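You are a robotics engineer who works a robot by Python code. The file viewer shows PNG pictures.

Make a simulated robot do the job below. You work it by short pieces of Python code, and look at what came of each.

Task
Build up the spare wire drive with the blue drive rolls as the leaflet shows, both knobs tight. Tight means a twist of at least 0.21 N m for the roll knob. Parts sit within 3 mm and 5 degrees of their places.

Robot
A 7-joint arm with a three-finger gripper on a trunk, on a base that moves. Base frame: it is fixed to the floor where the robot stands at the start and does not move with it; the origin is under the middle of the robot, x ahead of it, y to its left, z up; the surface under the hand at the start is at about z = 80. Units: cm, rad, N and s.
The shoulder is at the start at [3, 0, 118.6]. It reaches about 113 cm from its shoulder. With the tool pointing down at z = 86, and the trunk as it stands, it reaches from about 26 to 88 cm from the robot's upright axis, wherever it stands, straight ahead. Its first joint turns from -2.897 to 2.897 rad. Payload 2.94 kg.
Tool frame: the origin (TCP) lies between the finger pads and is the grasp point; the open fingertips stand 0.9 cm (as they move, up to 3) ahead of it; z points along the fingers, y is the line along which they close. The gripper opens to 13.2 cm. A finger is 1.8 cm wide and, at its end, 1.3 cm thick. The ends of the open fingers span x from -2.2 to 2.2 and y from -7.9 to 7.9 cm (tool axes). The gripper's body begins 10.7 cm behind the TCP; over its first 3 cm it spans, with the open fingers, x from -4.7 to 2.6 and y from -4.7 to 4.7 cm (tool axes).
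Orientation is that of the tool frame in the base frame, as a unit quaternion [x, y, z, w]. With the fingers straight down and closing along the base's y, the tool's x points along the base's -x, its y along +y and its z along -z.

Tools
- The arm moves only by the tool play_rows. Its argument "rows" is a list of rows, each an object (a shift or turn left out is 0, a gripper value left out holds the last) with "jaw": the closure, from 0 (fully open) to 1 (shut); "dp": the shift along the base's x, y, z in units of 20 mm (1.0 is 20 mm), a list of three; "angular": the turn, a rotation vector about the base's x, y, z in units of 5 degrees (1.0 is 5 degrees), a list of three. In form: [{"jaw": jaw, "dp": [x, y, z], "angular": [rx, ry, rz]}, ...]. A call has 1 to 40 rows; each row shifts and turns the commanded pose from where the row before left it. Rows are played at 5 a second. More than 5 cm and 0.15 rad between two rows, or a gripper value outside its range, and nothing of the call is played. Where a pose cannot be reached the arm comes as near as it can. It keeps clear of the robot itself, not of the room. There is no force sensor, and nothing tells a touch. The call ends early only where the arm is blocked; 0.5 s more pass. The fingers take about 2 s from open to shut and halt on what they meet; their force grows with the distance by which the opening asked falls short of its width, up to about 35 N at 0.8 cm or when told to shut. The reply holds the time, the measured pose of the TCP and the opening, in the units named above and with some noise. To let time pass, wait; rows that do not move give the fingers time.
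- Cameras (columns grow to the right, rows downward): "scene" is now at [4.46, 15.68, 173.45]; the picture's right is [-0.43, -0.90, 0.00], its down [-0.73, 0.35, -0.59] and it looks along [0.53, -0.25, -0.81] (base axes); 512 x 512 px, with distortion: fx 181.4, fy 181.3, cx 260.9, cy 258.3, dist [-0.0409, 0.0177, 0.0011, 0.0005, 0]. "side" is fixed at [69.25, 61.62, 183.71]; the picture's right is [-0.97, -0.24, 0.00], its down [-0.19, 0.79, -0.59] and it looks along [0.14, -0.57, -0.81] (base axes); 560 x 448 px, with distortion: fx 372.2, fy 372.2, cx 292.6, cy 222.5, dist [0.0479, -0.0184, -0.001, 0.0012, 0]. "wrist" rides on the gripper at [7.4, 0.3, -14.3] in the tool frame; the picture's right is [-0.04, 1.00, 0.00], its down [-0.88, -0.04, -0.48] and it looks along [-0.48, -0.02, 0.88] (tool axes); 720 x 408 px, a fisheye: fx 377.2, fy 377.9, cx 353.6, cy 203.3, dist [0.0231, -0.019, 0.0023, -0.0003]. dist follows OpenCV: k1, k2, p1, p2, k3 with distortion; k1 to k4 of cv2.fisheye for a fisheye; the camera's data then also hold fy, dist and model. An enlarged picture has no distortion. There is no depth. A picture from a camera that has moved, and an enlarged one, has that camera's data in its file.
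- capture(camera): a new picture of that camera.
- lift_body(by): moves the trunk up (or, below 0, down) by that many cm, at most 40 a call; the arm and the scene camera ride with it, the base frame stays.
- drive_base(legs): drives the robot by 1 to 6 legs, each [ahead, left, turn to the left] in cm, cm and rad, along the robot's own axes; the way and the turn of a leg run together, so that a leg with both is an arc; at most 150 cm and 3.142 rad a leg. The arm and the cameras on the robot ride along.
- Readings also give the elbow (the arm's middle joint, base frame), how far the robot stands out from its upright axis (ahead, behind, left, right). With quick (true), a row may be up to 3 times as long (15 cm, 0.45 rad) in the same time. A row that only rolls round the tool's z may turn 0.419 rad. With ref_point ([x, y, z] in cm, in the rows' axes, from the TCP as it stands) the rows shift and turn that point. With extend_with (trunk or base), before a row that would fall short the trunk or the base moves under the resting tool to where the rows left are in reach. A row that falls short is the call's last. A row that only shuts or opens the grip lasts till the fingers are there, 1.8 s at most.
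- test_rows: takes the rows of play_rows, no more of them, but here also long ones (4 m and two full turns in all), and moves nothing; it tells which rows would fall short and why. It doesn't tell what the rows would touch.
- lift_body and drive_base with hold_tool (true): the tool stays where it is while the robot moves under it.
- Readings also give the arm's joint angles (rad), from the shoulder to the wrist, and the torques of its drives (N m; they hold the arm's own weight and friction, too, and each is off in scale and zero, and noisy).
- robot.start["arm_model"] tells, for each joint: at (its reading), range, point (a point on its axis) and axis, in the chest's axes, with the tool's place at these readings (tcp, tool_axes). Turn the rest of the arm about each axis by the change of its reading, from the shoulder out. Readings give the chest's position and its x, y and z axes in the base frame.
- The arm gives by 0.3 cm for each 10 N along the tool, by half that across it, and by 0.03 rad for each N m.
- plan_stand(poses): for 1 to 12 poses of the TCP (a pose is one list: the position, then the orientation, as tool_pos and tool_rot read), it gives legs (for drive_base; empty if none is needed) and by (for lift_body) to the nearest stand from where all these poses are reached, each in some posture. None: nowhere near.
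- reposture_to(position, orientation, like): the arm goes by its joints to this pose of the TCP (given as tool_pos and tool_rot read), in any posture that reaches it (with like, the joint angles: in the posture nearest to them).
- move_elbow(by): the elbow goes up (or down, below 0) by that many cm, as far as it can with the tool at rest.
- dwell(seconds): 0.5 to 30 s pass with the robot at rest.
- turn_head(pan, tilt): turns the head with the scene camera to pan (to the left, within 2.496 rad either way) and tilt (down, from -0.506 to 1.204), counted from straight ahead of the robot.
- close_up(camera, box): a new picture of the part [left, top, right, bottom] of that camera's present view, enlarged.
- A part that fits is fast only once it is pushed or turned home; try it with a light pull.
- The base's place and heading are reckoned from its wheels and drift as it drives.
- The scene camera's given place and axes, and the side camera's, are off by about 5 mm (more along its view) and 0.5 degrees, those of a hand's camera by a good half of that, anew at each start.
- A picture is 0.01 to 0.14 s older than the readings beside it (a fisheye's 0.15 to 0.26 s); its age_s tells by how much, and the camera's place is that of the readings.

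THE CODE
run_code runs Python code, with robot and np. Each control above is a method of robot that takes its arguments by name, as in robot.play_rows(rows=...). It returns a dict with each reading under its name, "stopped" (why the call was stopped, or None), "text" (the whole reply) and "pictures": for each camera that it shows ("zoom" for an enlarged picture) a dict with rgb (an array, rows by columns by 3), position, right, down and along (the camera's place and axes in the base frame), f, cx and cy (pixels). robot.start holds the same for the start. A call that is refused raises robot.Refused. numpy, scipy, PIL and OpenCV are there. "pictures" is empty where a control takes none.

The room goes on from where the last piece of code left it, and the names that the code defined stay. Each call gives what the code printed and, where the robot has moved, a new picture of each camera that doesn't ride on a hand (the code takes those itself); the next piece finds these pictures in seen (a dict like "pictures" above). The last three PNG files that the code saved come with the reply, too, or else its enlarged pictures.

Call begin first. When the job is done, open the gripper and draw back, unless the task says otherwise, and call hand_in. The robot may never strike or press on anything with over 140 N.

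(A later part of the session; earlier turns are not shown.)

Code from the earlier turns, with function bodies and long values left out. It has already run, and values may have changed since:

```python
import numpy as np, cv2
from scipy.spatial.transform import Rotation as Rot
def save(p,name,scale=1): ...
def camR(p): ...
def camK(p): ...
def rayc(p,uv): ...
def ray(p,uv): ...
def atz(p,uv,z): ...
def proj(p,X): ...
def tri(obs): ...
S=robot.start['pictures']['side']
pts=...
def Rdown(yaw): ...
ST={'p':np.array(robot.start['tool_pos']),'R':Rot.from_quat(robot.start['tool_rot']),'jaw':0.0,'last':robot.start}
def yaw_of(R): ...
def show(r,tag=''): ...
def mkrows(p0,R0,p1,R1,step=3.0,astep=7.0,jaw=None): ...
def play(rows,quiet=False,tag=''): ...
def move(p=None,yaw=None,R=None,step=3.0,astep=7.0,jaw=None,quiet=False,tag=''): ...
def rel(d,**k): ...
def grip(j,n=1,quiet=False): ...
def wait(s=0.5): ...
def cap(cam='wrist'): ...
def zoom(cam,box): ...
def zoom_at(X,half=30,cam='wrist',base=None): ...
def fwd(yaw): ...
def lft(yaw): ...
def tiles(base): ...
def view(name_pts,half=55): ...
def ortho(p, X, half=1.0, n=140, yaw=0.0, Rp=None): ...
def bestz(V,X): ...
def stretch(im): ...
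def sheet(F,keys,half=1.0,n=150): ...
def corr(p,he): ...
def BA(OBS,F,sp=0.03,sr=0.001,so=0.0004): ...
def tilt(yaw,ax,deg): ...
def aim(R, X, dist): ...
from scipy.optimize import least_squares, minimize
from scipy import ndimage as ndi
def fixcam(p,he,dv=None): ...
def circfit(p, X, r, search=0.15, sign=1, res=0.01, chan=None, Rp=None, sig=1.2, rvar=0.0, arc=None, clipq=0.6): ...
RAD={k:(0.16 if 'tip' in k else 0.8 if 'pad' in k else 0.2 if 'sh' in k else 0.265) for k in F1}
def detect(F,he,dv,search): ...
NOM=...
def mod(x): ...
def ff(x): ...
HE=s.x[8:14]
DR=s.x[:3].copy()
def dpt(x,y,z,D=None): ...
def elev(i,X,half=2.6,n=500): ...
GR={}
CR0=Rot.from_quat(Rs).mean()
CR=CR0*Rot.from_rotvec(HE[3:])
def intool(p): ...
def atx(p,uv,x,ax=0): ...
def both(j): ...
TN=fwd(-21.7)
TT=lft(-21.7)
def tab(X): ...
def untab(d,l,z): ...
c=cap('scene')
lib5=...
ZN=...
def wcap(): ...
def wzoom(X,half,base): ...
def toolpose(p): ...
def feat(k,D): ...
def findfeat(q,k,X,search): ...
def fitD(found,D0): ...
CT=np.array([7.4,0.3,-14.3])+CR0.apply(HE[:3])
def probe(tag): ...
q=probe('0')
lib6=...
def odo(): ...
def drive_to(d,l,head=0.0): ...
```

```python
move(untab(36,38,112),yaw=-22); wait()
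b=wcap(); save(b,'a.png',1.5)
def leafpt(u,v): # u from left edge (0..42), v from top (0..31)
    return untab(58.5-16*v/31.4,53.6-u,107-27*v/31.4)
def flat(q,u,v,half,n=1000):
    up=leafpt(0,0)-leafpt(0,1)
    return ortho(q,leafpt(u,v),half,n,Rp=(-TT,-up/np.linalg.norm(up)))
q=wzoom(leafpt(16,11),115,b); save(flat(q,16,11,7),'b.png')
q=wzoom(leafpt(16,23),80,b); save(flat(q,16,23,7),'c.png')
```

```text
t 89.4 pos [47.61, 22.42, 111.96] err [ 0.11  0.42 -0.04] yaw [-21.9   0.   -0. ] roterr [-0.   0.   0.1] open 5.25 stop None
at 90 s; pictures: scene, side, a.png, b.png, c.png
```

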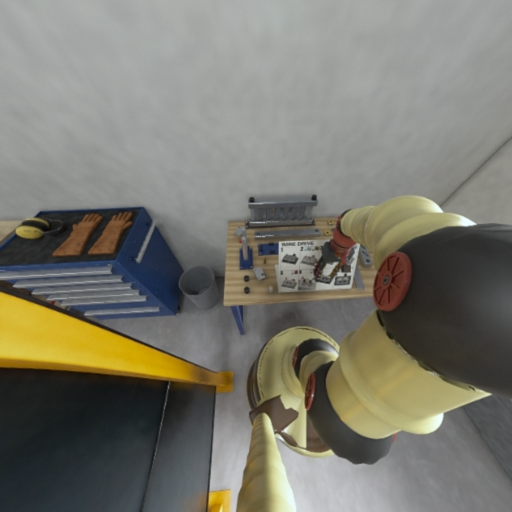

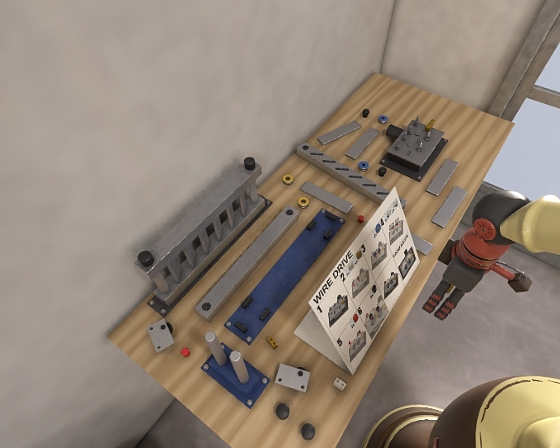

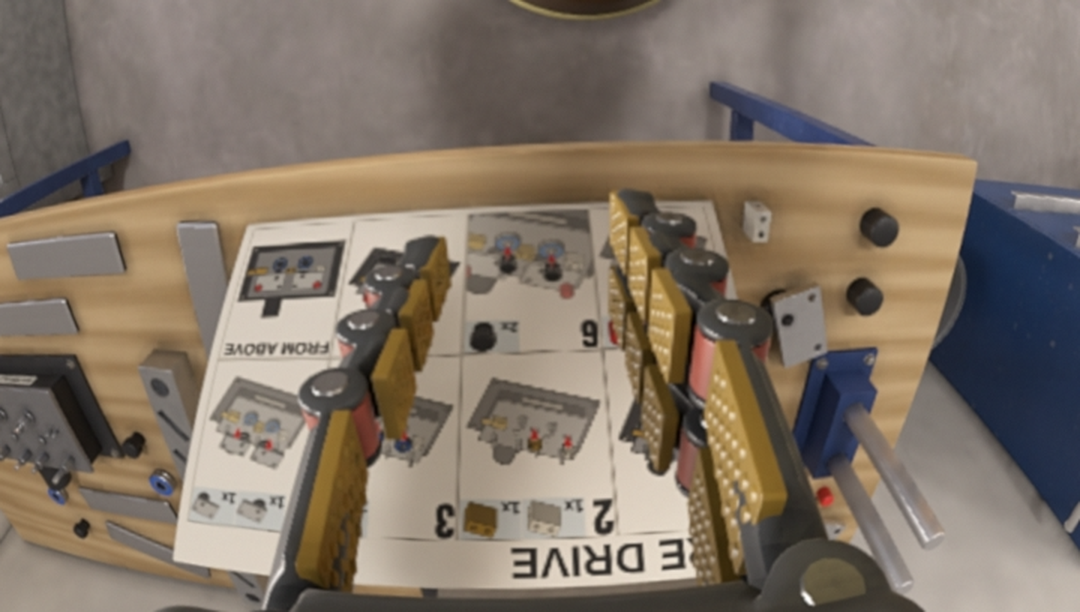

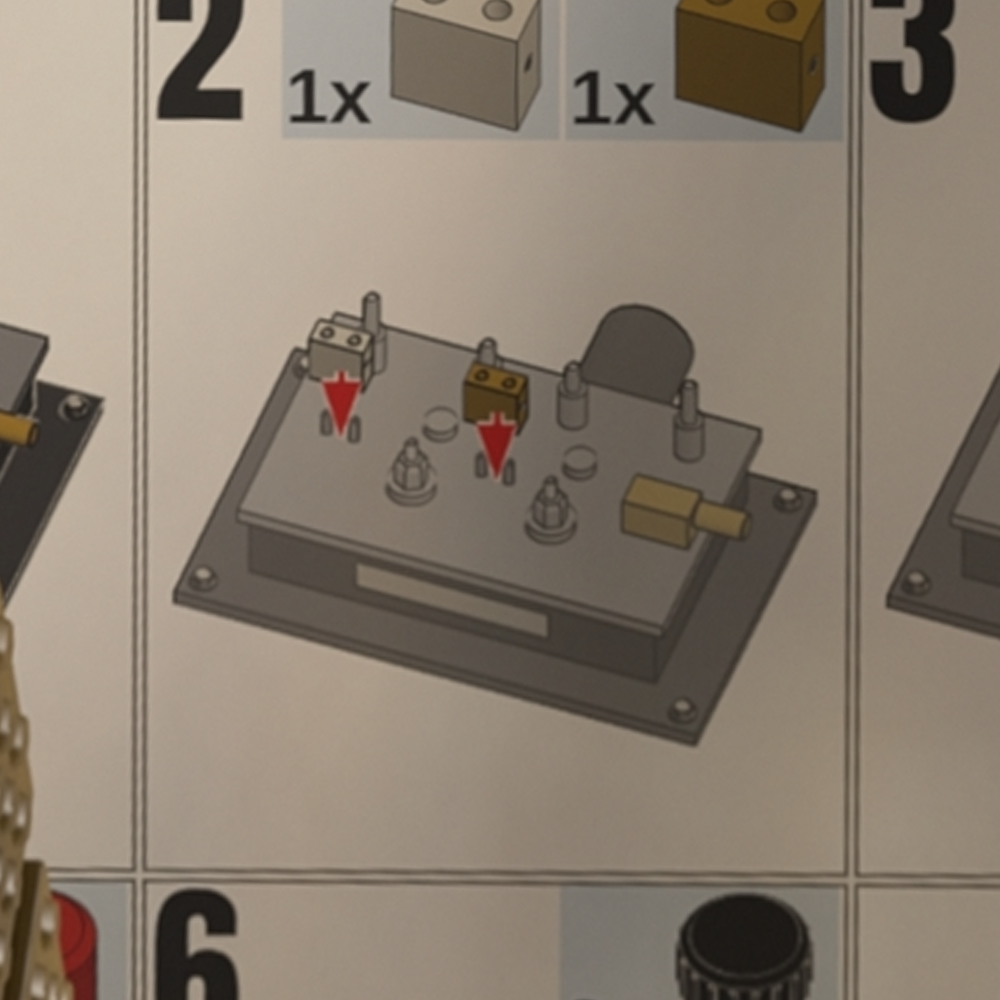

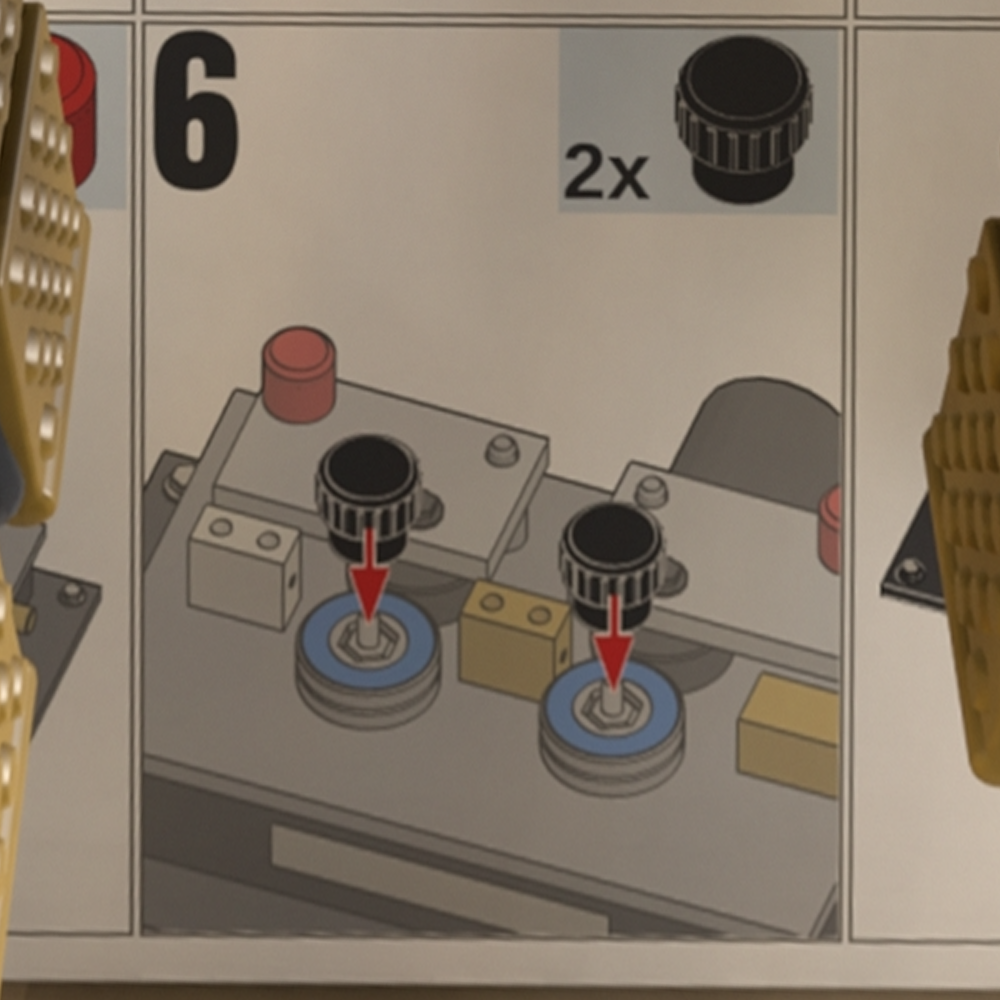

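```python
grip(0.3,quiet=True)
Xw=untab(45.2,56.8,82)
WV=[]
def look(X,half=40):
    wait(0.5); b=wcap(); q=wzoom(X,half,b); q['base']=b; return q
move(untab(38,58,112),yaw=-22)
move(untab(40,58,97),yaw=-22); WV.append(look(Xw))
move(untab(44,63,98),yaw=-112); WV.append(look(Xw))
move(untab(47,64,106),yaw=-112)
move(untab(52,65,106),yaw=-170); WV.append(look(Xw))
save(np.hstack([q['rgb'] for q in WV[:2]]),'a.png'); save(WV[2],'b.png'); save(WV[1]['base'],'c.png',1.5)
```

```text
t 93.4 pos [56.68, 40.26, 111.93] err [-0.07  0.42 -0.07] yaw [-22.01   0.11   0.02] roterr [ 0.02  0.11 -0.01] open 9.27 stop None
 t 95.2 pos [58.5, 39.36, 96.89] err [-0.11  0.26 -0.11] yaw [-22.01   0.11   0.02] roterr [ 0.02  0.11 -0.01] open 9.27 stop None
 t 98.8 pos [64.07, 42.59, 97.99] err [-0.11  0.32 -0.01] yaw [-111.92    0.19   -0.13] roterr [-0.13  0.19  0.08] open 9.27 stop None
 t 100.2 pos [67.06, 42.35, 106.1] err [-0.27  0.26  0.1 ] yaw [-111.76    0.19   -0.13] roterr [-0.13  0.19  0.24] open 9.27 stop None
 t 102.6 pos [72.2, 41.4, 105.83] err [-0.15  0.23 -0.17] yaw [-169.9     0.34   -0.03] roterr [-0.03  0.34  0.1 ] open 9.27 stop None
at 103 s; pictures: scene, side, a.png, b.png, c.png
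```

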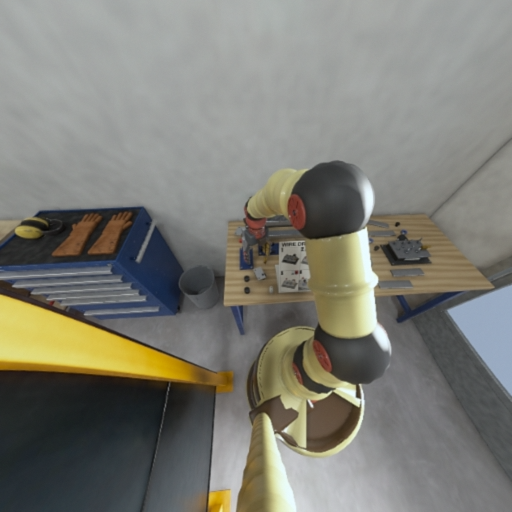

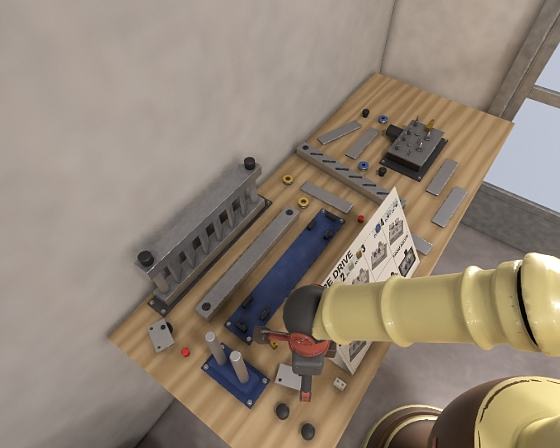

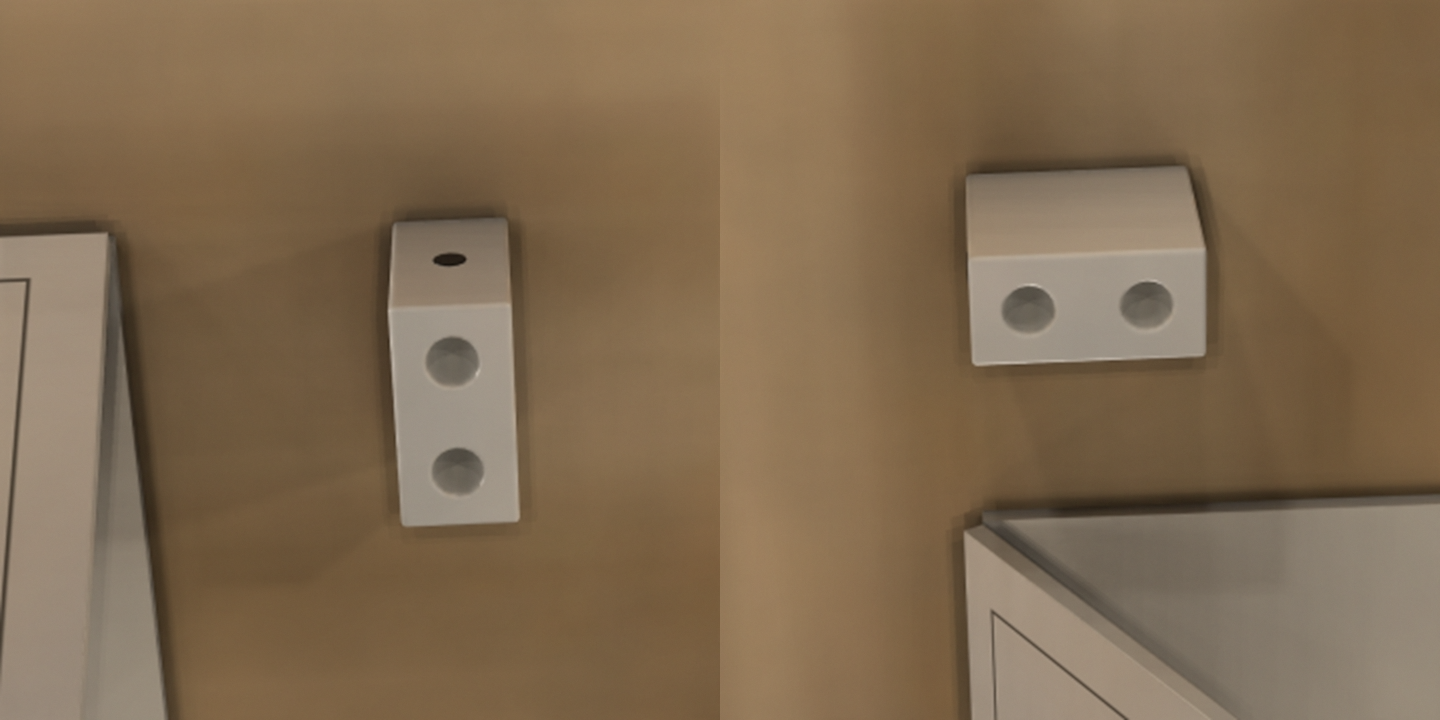

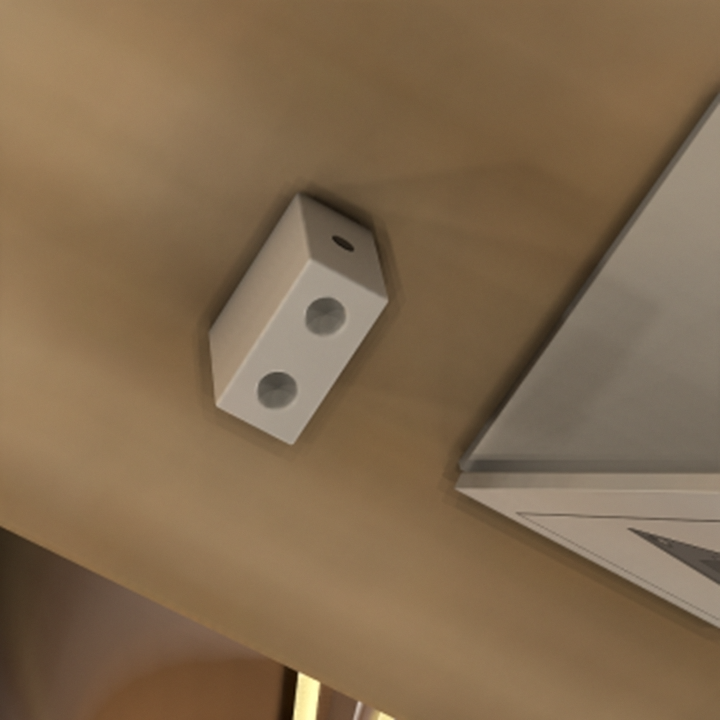

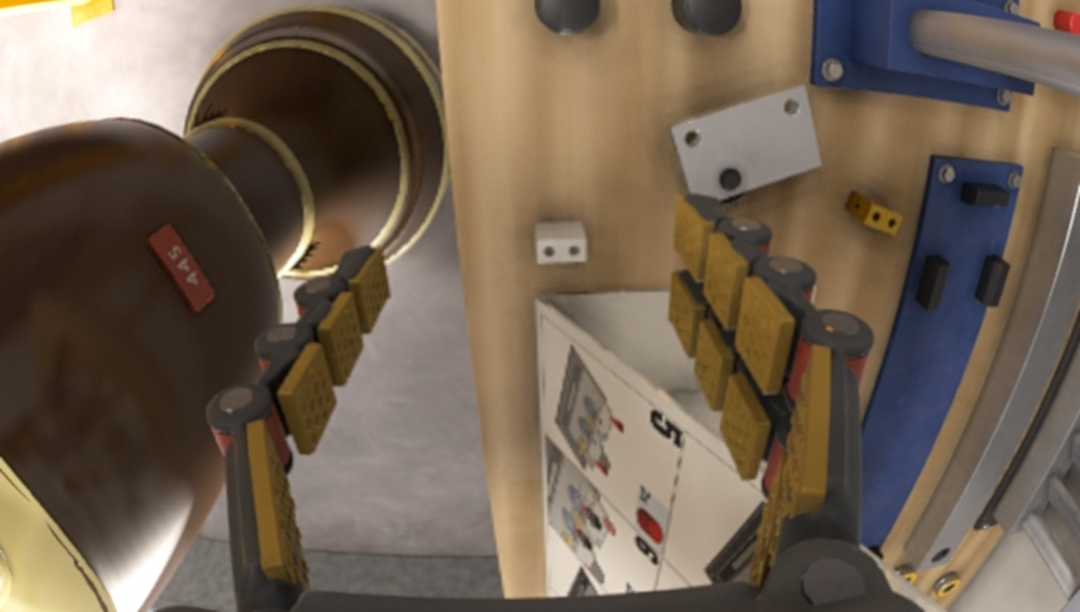

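```python
def T3(name,*uv):
    X,res=tri([(q,u) for q,u in zip(WV,uv) if u is not None]); print(name,X,tab(X),res); return X
h1=T3('hole front',(452.5,361),(308,308.5),(277,389))
h2=T3('hole back',(457.5,471),(426,304.5),(325,316))
T3('top FL',(511,302),(249,258),(216,404)); T3('top BR',(402,526),(486,356),(388,300))
T3('top BL',(520,521),(485,247),(311,260)); T3('top FR',(388,308),(253,365),(292,445))
T3('bottom FL',(506,218),(247,175),(209,334)); T3('bottom BL',None,(467,166),(300,193))
T3('leaf corner',(108,233),(245,530),(456,488))
print(np.linalg.norm(h1-h2), np.degrees(np.arctan2(*(h2-h1)[[1,0]])))
sc=cap('scene'); save(zoom('scene',[235,225,305,300]),'a.png',2)
```

```text
hole front [62.928 37.345 83.102] [44.66  57.966 83.102] [0.086 0.091 0.006]
hole back [64.216 36.826 83.121] [46.048 57.96  83.121] [0.09  0.092 0.003]
top FL [62.552 38.228 83.091] [43.984 58.647 83.091] [0.067 0.075 0.01 ]
top BR [64.603 35.933 83.135] [46.739 57.273 83.135] [0.087 0.08  0.009]
top BL [65.105 37.217 83.155] [46.73  58.652 83.155] [0.076 0.1   0.032]
top FR [62.032 36.955 83.112] [43.972 57.273 83.112] [0.086 0.082 0.007]
bottom FL [62.545 38.231 80.422] [43.977 58.648 80.422] [0.081 0.086 0.014]
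bottom BL [65.046 37.174 80.198] [46.691 58.59  80.198] [0.042 0.042]
leaf corner [60.562 33.856 80.901] [43.752 53.849 80.901] [0.082 0.095 0.019]
1.3886461774345016 -21.925394512578826
at 103 s; pictures: a.png
```

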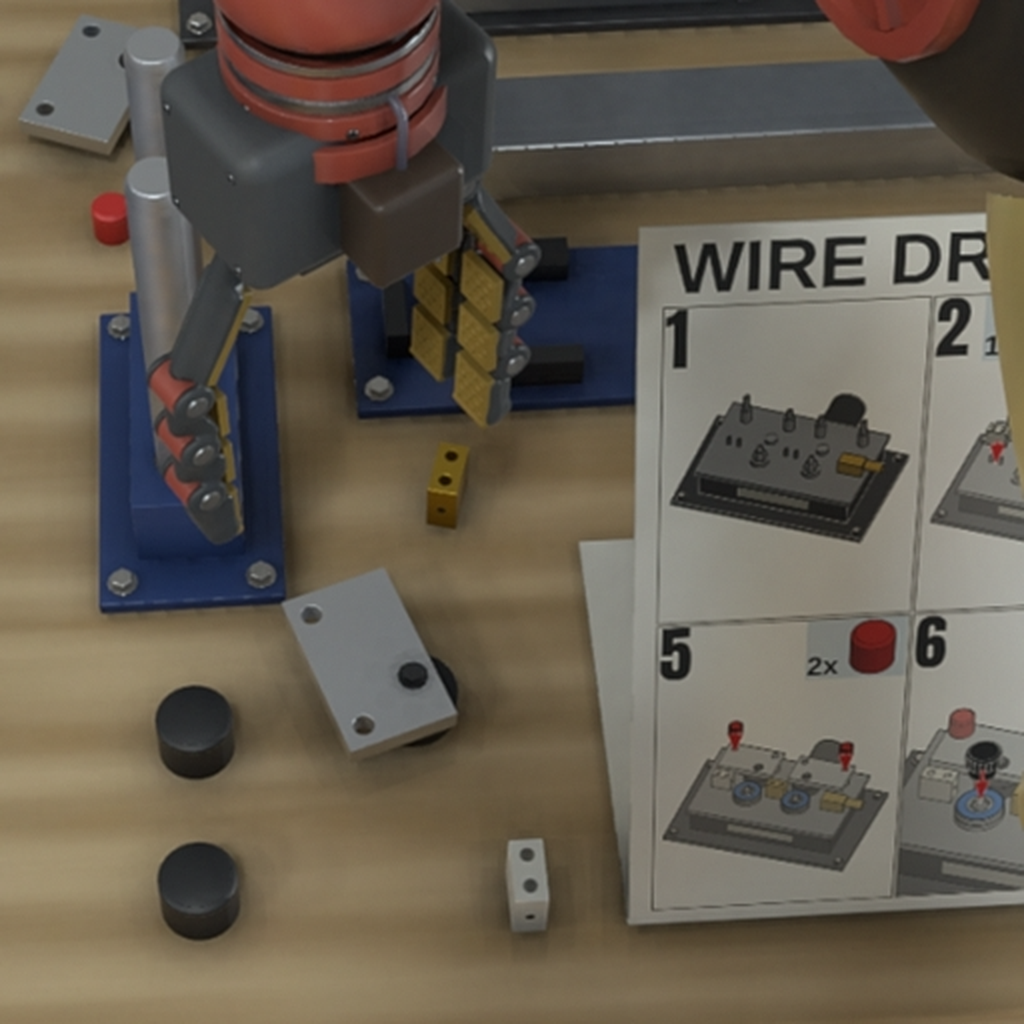

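```python
q=intool(GR[0.85][4])
for uv in [(155,395),(115,480),(58,605)]: print('thumb knuckle',atx(q,uv,1.1))
lib7 = r'''
def circ(c,r,n=48,sign=0,a0=0,a1=360,w=1.0):
    t=np.radians(np.linspace(a0,a1,n,endpoint=False)+ (a1-a0)/n/2); N=np.c_[np.cos(t),np.sin(t),0*t]
    return np.c_[np.array(c)+r*N,np.c_[-np.sin(t),np.cos(t),0*t],N,np.full(n,sign),np.full(n,w)]
def seg(a,b,nrm,n=20,sign=0,w=1.0,m=0.1):
    a=np.array(a,float);b=np.array(b,float);t=np.linspace(m,1-m,n)[:,None];d=(b-a)/np.linalg.norm(b-a)
    return np.c_[a+t*(b-a),np.tile(d,(n,1)),np.tile(nrm,(n,1)),np.full(n,sign),np.full(n,w)]
def edgefit(qs,M,p0,R0,free=(1,1,1,0,0,1),wins=(12,6,3),chan=None,sig=1.2,prior=None,draw=None,thr=0.6,mask=None):
    # M rows: point, tangent, outward normal, sign (+1: brighter inside), weight. free: x y z rx ry rz (frame of q)
    if isinstance(qs,dict): qs=[qs]
    free=np.array(free,bool); x=np.zeros(6); p0=np.array(p0,float)
    G=[ndi.gaussian_filter((q['rgb'].astype(float).mean(2) if chan is None else chan(q['rgb'].astype(float))),sig) for q in qs]
    def pose(x): return p0+x[:3],Rot.from_rotvec(x[3:])*R0
    for w in wins:
        p,R=pose(x); P=p+R.apply(M[:,:3]); data=[]
        for q,g in zip(qs,G):
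            uv=proj(q,P); t=proj(q,P+0.01*R.apply(M[:,3:6]))-uv; t/=np.linalg.norm(t,axis=1,keepdims=True)
            nn=np.c_[t[:,1],-t[:,0]]; o=proj(q,P+0.01*R.apply(M[:,6:9]))-uv; nn*=np.where((nn*o).sum(1)<0,-1,1)[:,None]
            s=np.arange(-w-1,w+1.01,0.5); pr=0
            for k in (-1.5,0,1.5):
                S_=uv[:,None]+s[None,:,None]*nn[:,None]+k*t[:,None]
                pr=pr+ndi.map_coordinates(g,[S_[...,1],S_[...,0]],order=1,mode='nearest')/3
            d=-(pr[:,2:]-pr[:,:-2]); s=s[1:-1]
            d=np.where(M[:,9:10]==0,np.abs(d),d*M[:,9:10])
            i=(d*np.exp(-0.5*(s/(w*1.2))**2)).argmax(1); ar=np.arange(len(i)); ok=(i>0)&(i<len(s)-1); i=np.clip(i,1,len(s)-2)
            a,b,c=d[ar,i-1],d[ar,i],d[ar,i+1]; off=s[i]+0.5*np.clip(0.5*(a-c)/np.minimum(a-2*b+c,-1e-6),-1,1)
            H,W=g.shape; ok&=(b>thr)&(uv[:,0]>3)&(uv[:,1]>3)&(uv[:,0]<W-4)&(uv[:,1]<H-4)
            if mask is not None: ok&=mask(q,P)
            data.append((uv+off[:,None]*nn,nn,ok))
        def f(y):
            xx=x.copy(); xx[free]=y; p,R=pose(xx); P=p+R.apply(M[:,:3])
            res=[(((proj(q,P)-e)*nn).sum(1)*M[:,10])[ok] for q,(e,nn,ok) in zip(qs,data)]
            if prior is not None: res.append(xx/np.array(prior))
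            return np.concatenate(res)
        sol=least_squares(f,x[free],loss='cauchy',f_scale=max(0.7,w/5),x_scale=np.array([1,1,1,.1,.1,.1])[free]); x[free]=sol.x
    p,R=pose(x); info=dict(n=int(sum(d[2].sum() for d in data)),med=round(float(np.median(np.abs(sol.fun))),2),inl=round(float(np.mean(np.abs(sol.fun)<1.5)),2))
    if draw is not None:
        for q,im in zip(qs,draw if isinstance(draw,list) else [draw]): dots(im,q,p+R.apply(M[:,:3]))
    return p,R,info
def dots(im,q,P,col=(255,0,0)):
    k=im.shape[0]/q['rgb'].shape[0]
    for u,v in proj(q,np.array(P).reshape(-1,3)):
        if abs(u)<5000 and abs(v)<5000: cv2.circle(im,(int(round(((u+.5)*k-.5)*8)),int(round(((v+.5)*k-.5)*8))),8,col,-1,cv2.LINE_AA,3)
def canvas(q,k=1.5,st=True):
    im=cv2.resize(q['rgb'],None,fx=k,fy=k,interpolation=cv2.INTER_CUBIC); return stretch(im).copy() if st else im
def Rz(d): return Rot.from_euler('z',d,degrees=True)
def jaw_for(o): return float(np.clip(1-o/13.2,0,1))
FLIP=Rot.from_quat([0,1,0,0])
def inhand(q):
    # camera in the hand frame H: origin TCP, x forward (away from the camera), y left (two fingers), z up
    r=dict(q); r['position']=FLIP.apply(CT); r['right'],r['down'],r['along']=(FLIP*CR).as_matrix().T; return r
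def eul(R): return np.round(R.as_euler('zyx',degrees=True),2)
'''
open('lib7.py','w').write(lib7); exec(lib7)
def guideM(sides=True):
    L,W=1.4,0.7
    M=[circ((0.7,0,0),0.31,sign=-1),circ((-0.7,0,0),0.31,sign=-1),seg((L,-W,0),(L,W,0),(1,0,0)),seg((-L,-W,0),(-L,W,0),(-1,0,0))]
    if sides: M+=[seg((-L,W,0),(L,W,0),(0,1,0),30),seg((-L,-W,0),(L,-W,0),(0,-1,0),30)]
    return np.vstack(M)
for q in WV:
    im=canvas(q); p,R,info=edgefit(q,guideM(),(h1+h2)/2,Rz(-21.9),draw=im); print(p,eul(R),info)
Gw=(h1+h2)/2
move(untab(46,64,106),yaw=-112,quiet=True)
move(untab(44,60,104),yaw=-21.9)
grip(jaw_for(2.6))
move([Gw[0],Gw[1],92],yaw=-21.9)
q=look(Gw,70); im=canvas(q); p,R,info=edgefit(q,guideM(),Gw,Rz(-21.9),wins=(25,12,6,3),draw=im); print(p,eul(R),info); save(im,'a.png'); save(q['base'],'b.png',1.5)
tp,tR=toolpose(q); print(tp, 'in hand',(tR*FLIP).inv().apply(p-tp),eul((tR*FLIP).inv()*R))
```

```text
thumb knuckle [ 1.1   -2.843 -1.048]
thumb knuckle [ 1.1   -2.94  -3.369]
thumb knuckle [ 1.1   -3.024 -5.823]
[63.631 36.992 83.075] [-21.82   0.    -0.  ] {'n': 196, 'med': 0.36, 'inl': 1.0}
[63.516 37.08  82.889] [-21.77   0.    -0.  ] {'n': 196, 'med': 0.3, 'inl': 1.0}
[63.401 37.037 82.744] [-21.88   0.    -0.  ] {'n': 196, 'med': 0.23, 'inl': 0.99}
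 t 108.2 pos [62.94, 39.79, 104.04] err [-0.13  0.31  0.04] yaw [-21.32   0.11   0.02] roterr [0.02 0.11 0.58] open 9.27 stop None
grip t 109.5 pos [62.92, 39.76, 103.96] err [-0.15  0.28 -0.04] yaw [-21.79   0.13  -0.09] roterr [-0.09  0.13  0.11] open 2.55 stop None
 t 111.0 pos [63.45, 37.44, 92.0] err [-0.12  0.35  0.  ] yaw [-21.79   0.11   0.02] roterr [0.02 0.11 0.11] open 2.55 stop None
[63.662 36.935 82.816] [-21.84   0.    -0.  ] {'n': 196, 'med': 0.27, 'inl': 1.0}
[63.567 37.207 91.903] in hand [ 0.211 -0.187 -9.087] [-0.17 -0.14  0.19]
at 111 s; pictures: scene, side, a.png, b.png
```

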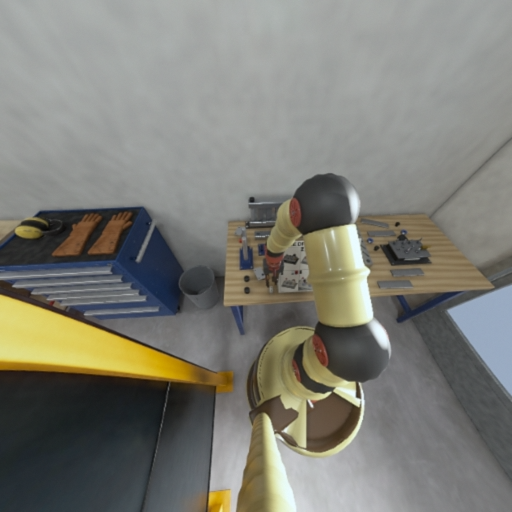

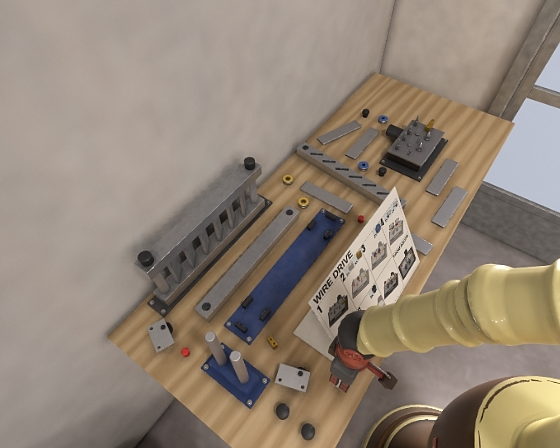

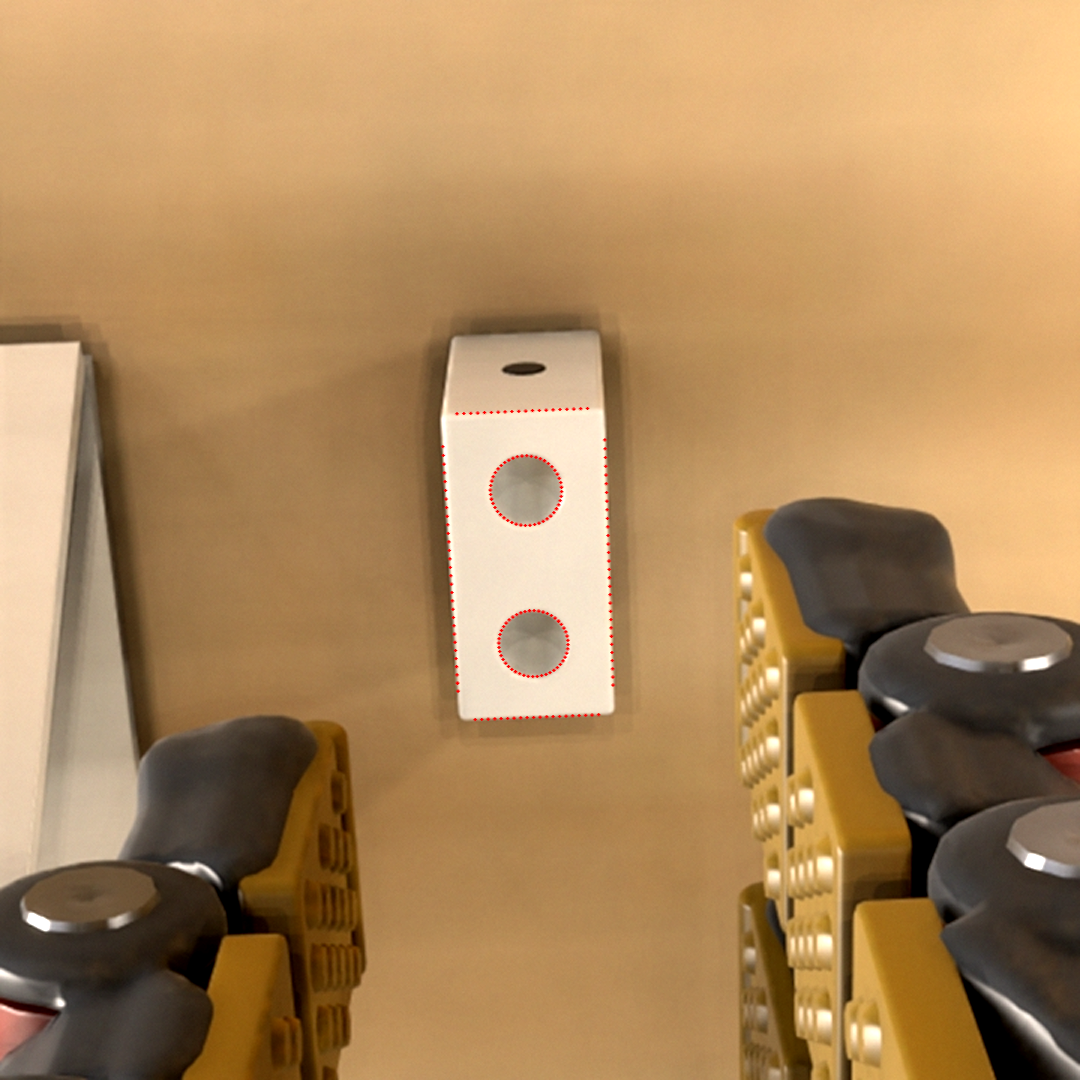

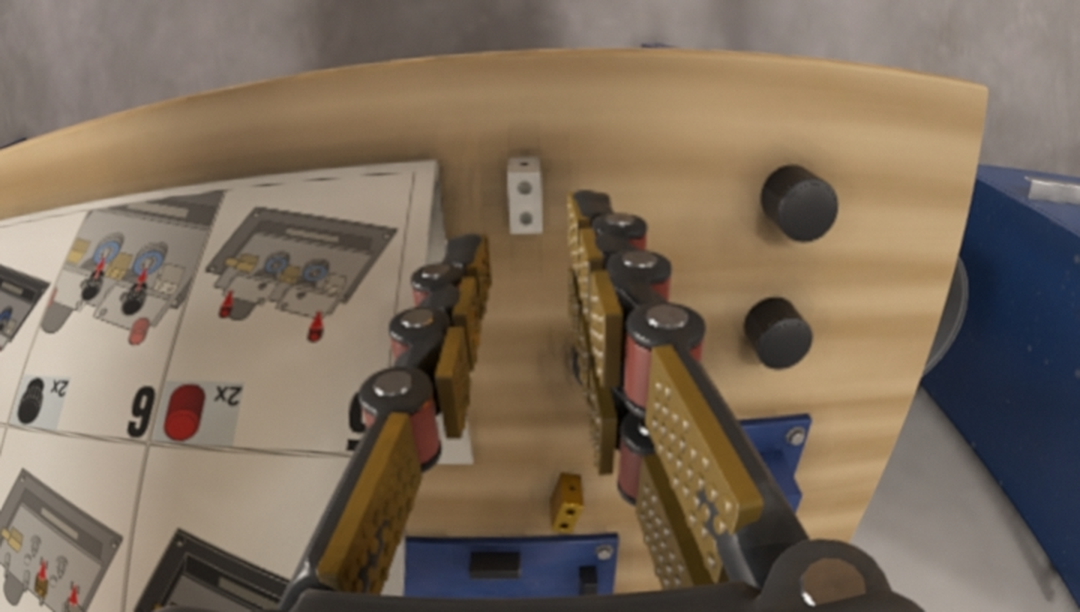

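```python
def hand_R(): return ST['R']*FLIP
def hrel(d,**k): return rel(hand_R().apply(d),**k)
def hlook(Xh,half=70,dw=0.5):
    if dw: wait(dw)
    b=cap(); bh=inhand(b); q=inhand(zoom_at(Xh,half,'wrist',bh)); q['base']=bh; q['world']=fixcam(b,HE); return q
hrel([0.15,-0.19,-5.0],step=1.5)
q=hlook([0,0,-4.1]); im=canvas(q); p,R,info=edgefit(q,guideM(),[0.05,0,-4.1],Rz(0),wins=(25,12,6,3),draw=im); print(p,eul(R),info)
hrel([p[0],p[1],p[2]+0.7],step=1.0)
q=hlook([0,0,-0.7]); im=canvas(q); p,R,info=edgefit(q,guideM(),[0.0,0,-0.7],Rz(0),wins=(25,12,6,3),draw=im); print(p,eul(R),info)
save(im,'a.png'); save(zoom_at(ST['p'],30,'side'),'b.png',1.5)
```

```text
t 112.8 pos [63.67, 37.12, 86.96] err [ 0.03  0.27 -0.04] yaw [-21.79   0.11   0.02] roterr [0.02 0.11 0.11] open 2.55 stop None
numpy/_core/fromnumeric.py:3860: RuntimeWarning: Mean of empty slice.
  return _methods._mean(a, axis=axis, dtype=dtype,
numpy/_core/_methods.py:144: RuntimeWarning: invalid value encountered in scalar divide
  ret = ret.dtype.type(ret / rcount)
[ 0.05  0.   -4.1 ] [ 0.  0. -0.] {'n': 0, 'med': nan, 'inl': nan}
 t 114.6 pos [63.62, 37.17, 83.54] err [-0.07  0.34 -0.06] yaw [-21.79   0.11   0.02] roterr [0.02 0.11 0.11] open 2.55 stop None
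[-8.664 -0.347 13.751] [ 0.25  0.   -0.  ] {'n': 1, 'med': 0.0, 'inl': 1.0}
at 115 s; pictures: scene, side, a.png, b.png
```

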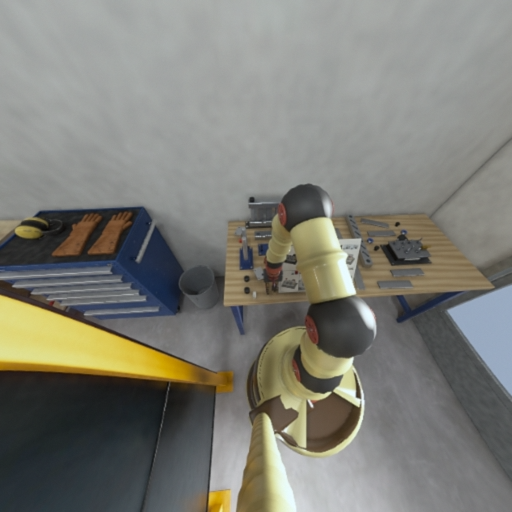

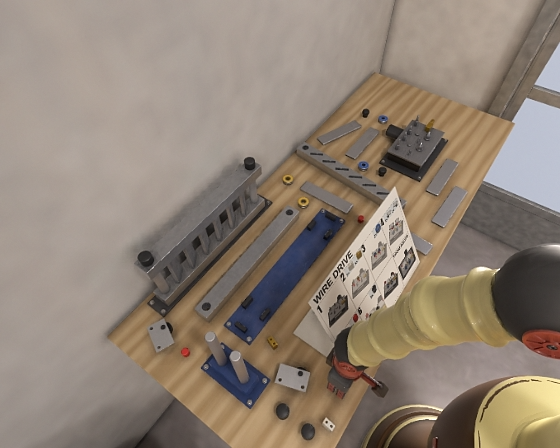

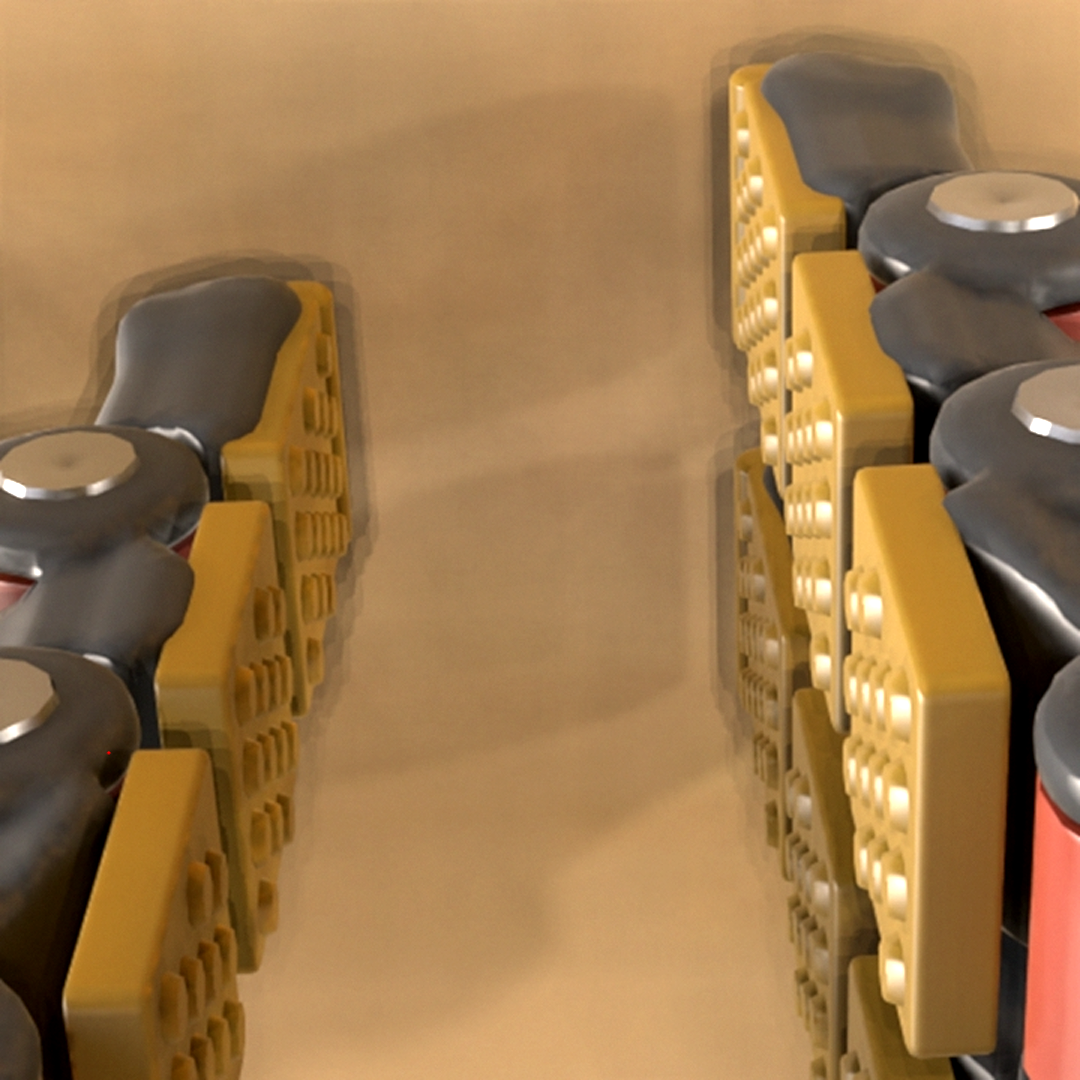

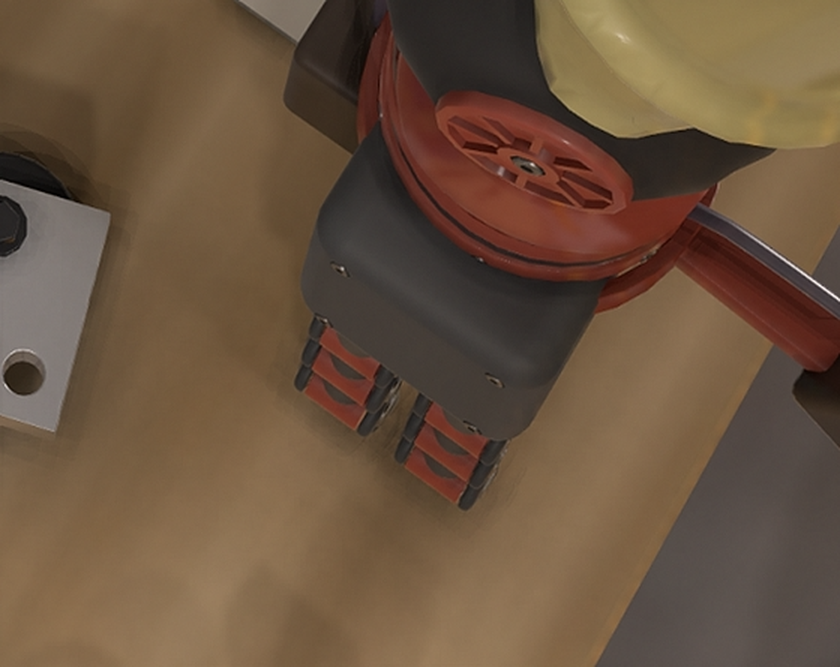

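```python
save(q['base'],'a.png',1.5)
hrel([0,0,14],step=2)
s2=zoom('side',[250,310,390,448]); save(s2,'b.png',2)
s1=cap('side'); print(tab(atz(s1,(328,424),82)))
save(cap(),'c.png',1.5)
```

```text
t 117.0 pos [63.57, 37.18, 97.71] err [-0.12  0.35  0.11] yaw [-21.79   0.11   0.02] roterr [0.02 0.11 0.11] open 2.55 stop None
[42.826 66.501 82.   ]
at 117 s; pictures: scene, side, a.png, b.png, c.png
```

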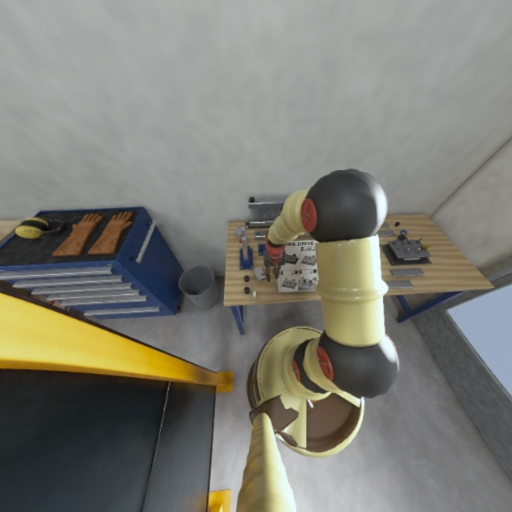

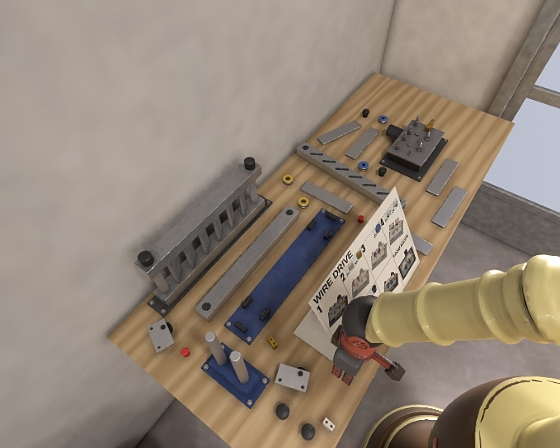

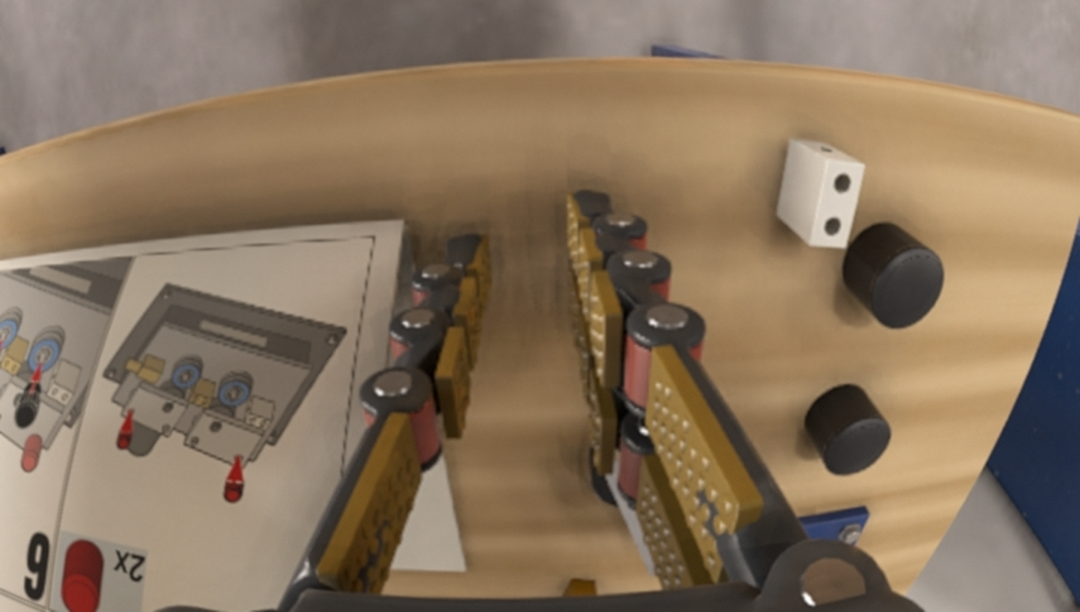

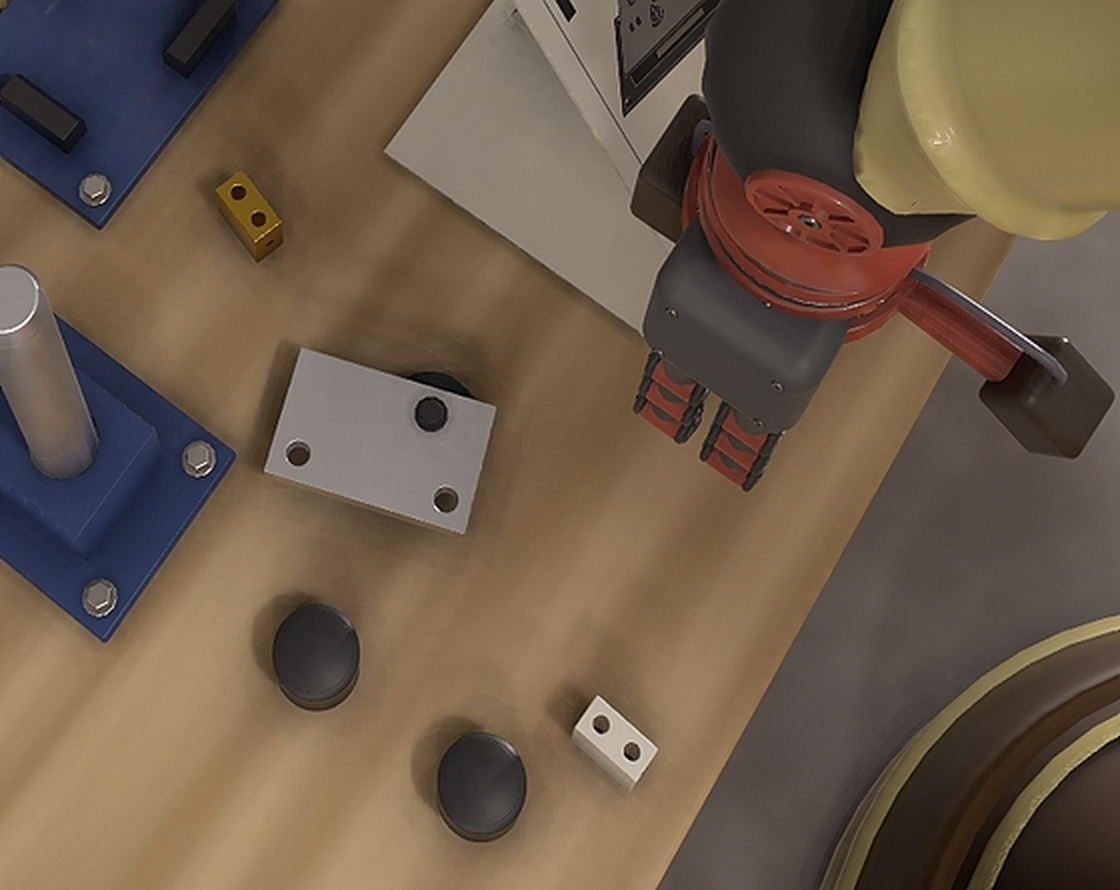

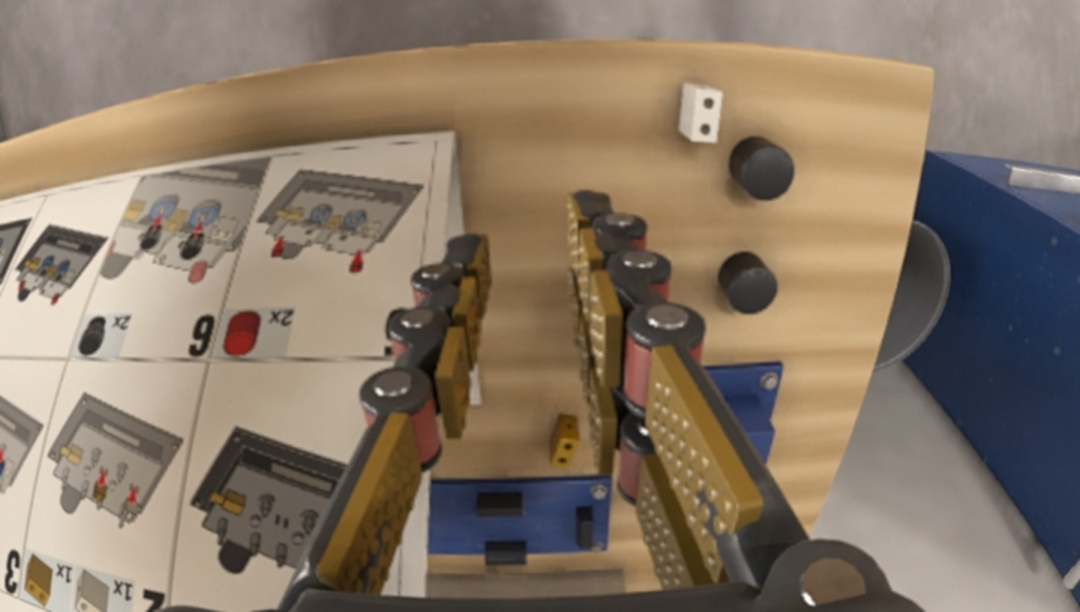

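```python
b=wcap(); a1=atz(b,(708.5/1.5,103.5/1.5),82.85); a2=atz(b,(705.5/1.5,129.5/1.5),82.85); Gw=(a1+a2)/2; yw=np.degrees(np.arctan2(*(a2-a1)[[1,0]])); print(tab(Gw),yw)
q=wzoom(Gw,50,b); p,R,info=edgefit(q,guideM(),Gw,Rz(yw),wins=(20,12,6,3)); print(p,eul(R),info)
Gw=p; yw=eul(R)[0]
move([Gw[0],Gw[1]-0.25,93],yaw=yw)
q=hlook([0,0,-10.1],70); im=canvas(q); p,R,info=edgefit(q,guideM(),[0.1,0,-10.1],Rz(0),wins=(25,12,6,3),draw=im); print(p,eul(R),info)
save(im,'a.png')
q2=inhand(zoom_at([2,3,-10],90,'wrist',q['base'])); 
im=ortho(q2,[1,2,-10.3],6,720); 
for k in range(13): cv2.line(im,(k*60,0),(k*60,720),(0,255,0),1); cv2.line(im,(0,k*60),(720,k*60),(0,255,0),1)
save(im,'b.png')
```

```text
[42.784 67.361 82.85 ] -25.98694335949397
[64.682 46.78  82.82 ] [-26.27   0.    -0.  ] {'n': 195, 'med': 0.34, 'inl': 0.99}
 t 118.3 pos [64.67, 46.74, 93.24] err [-0.01  0.21  0.24] yaw [-26.24  -0.31  -0.19] roterr [-0.19 -0.31  0.03] open 2.55 stop None
[  0.02    0.061 -10.289] [-0.03  0.   -0.  ] {'n': 196, 'med': 0.3, 'inl': 1.0}
at 119 s; pictures: scene, side, a.png, b.png
```

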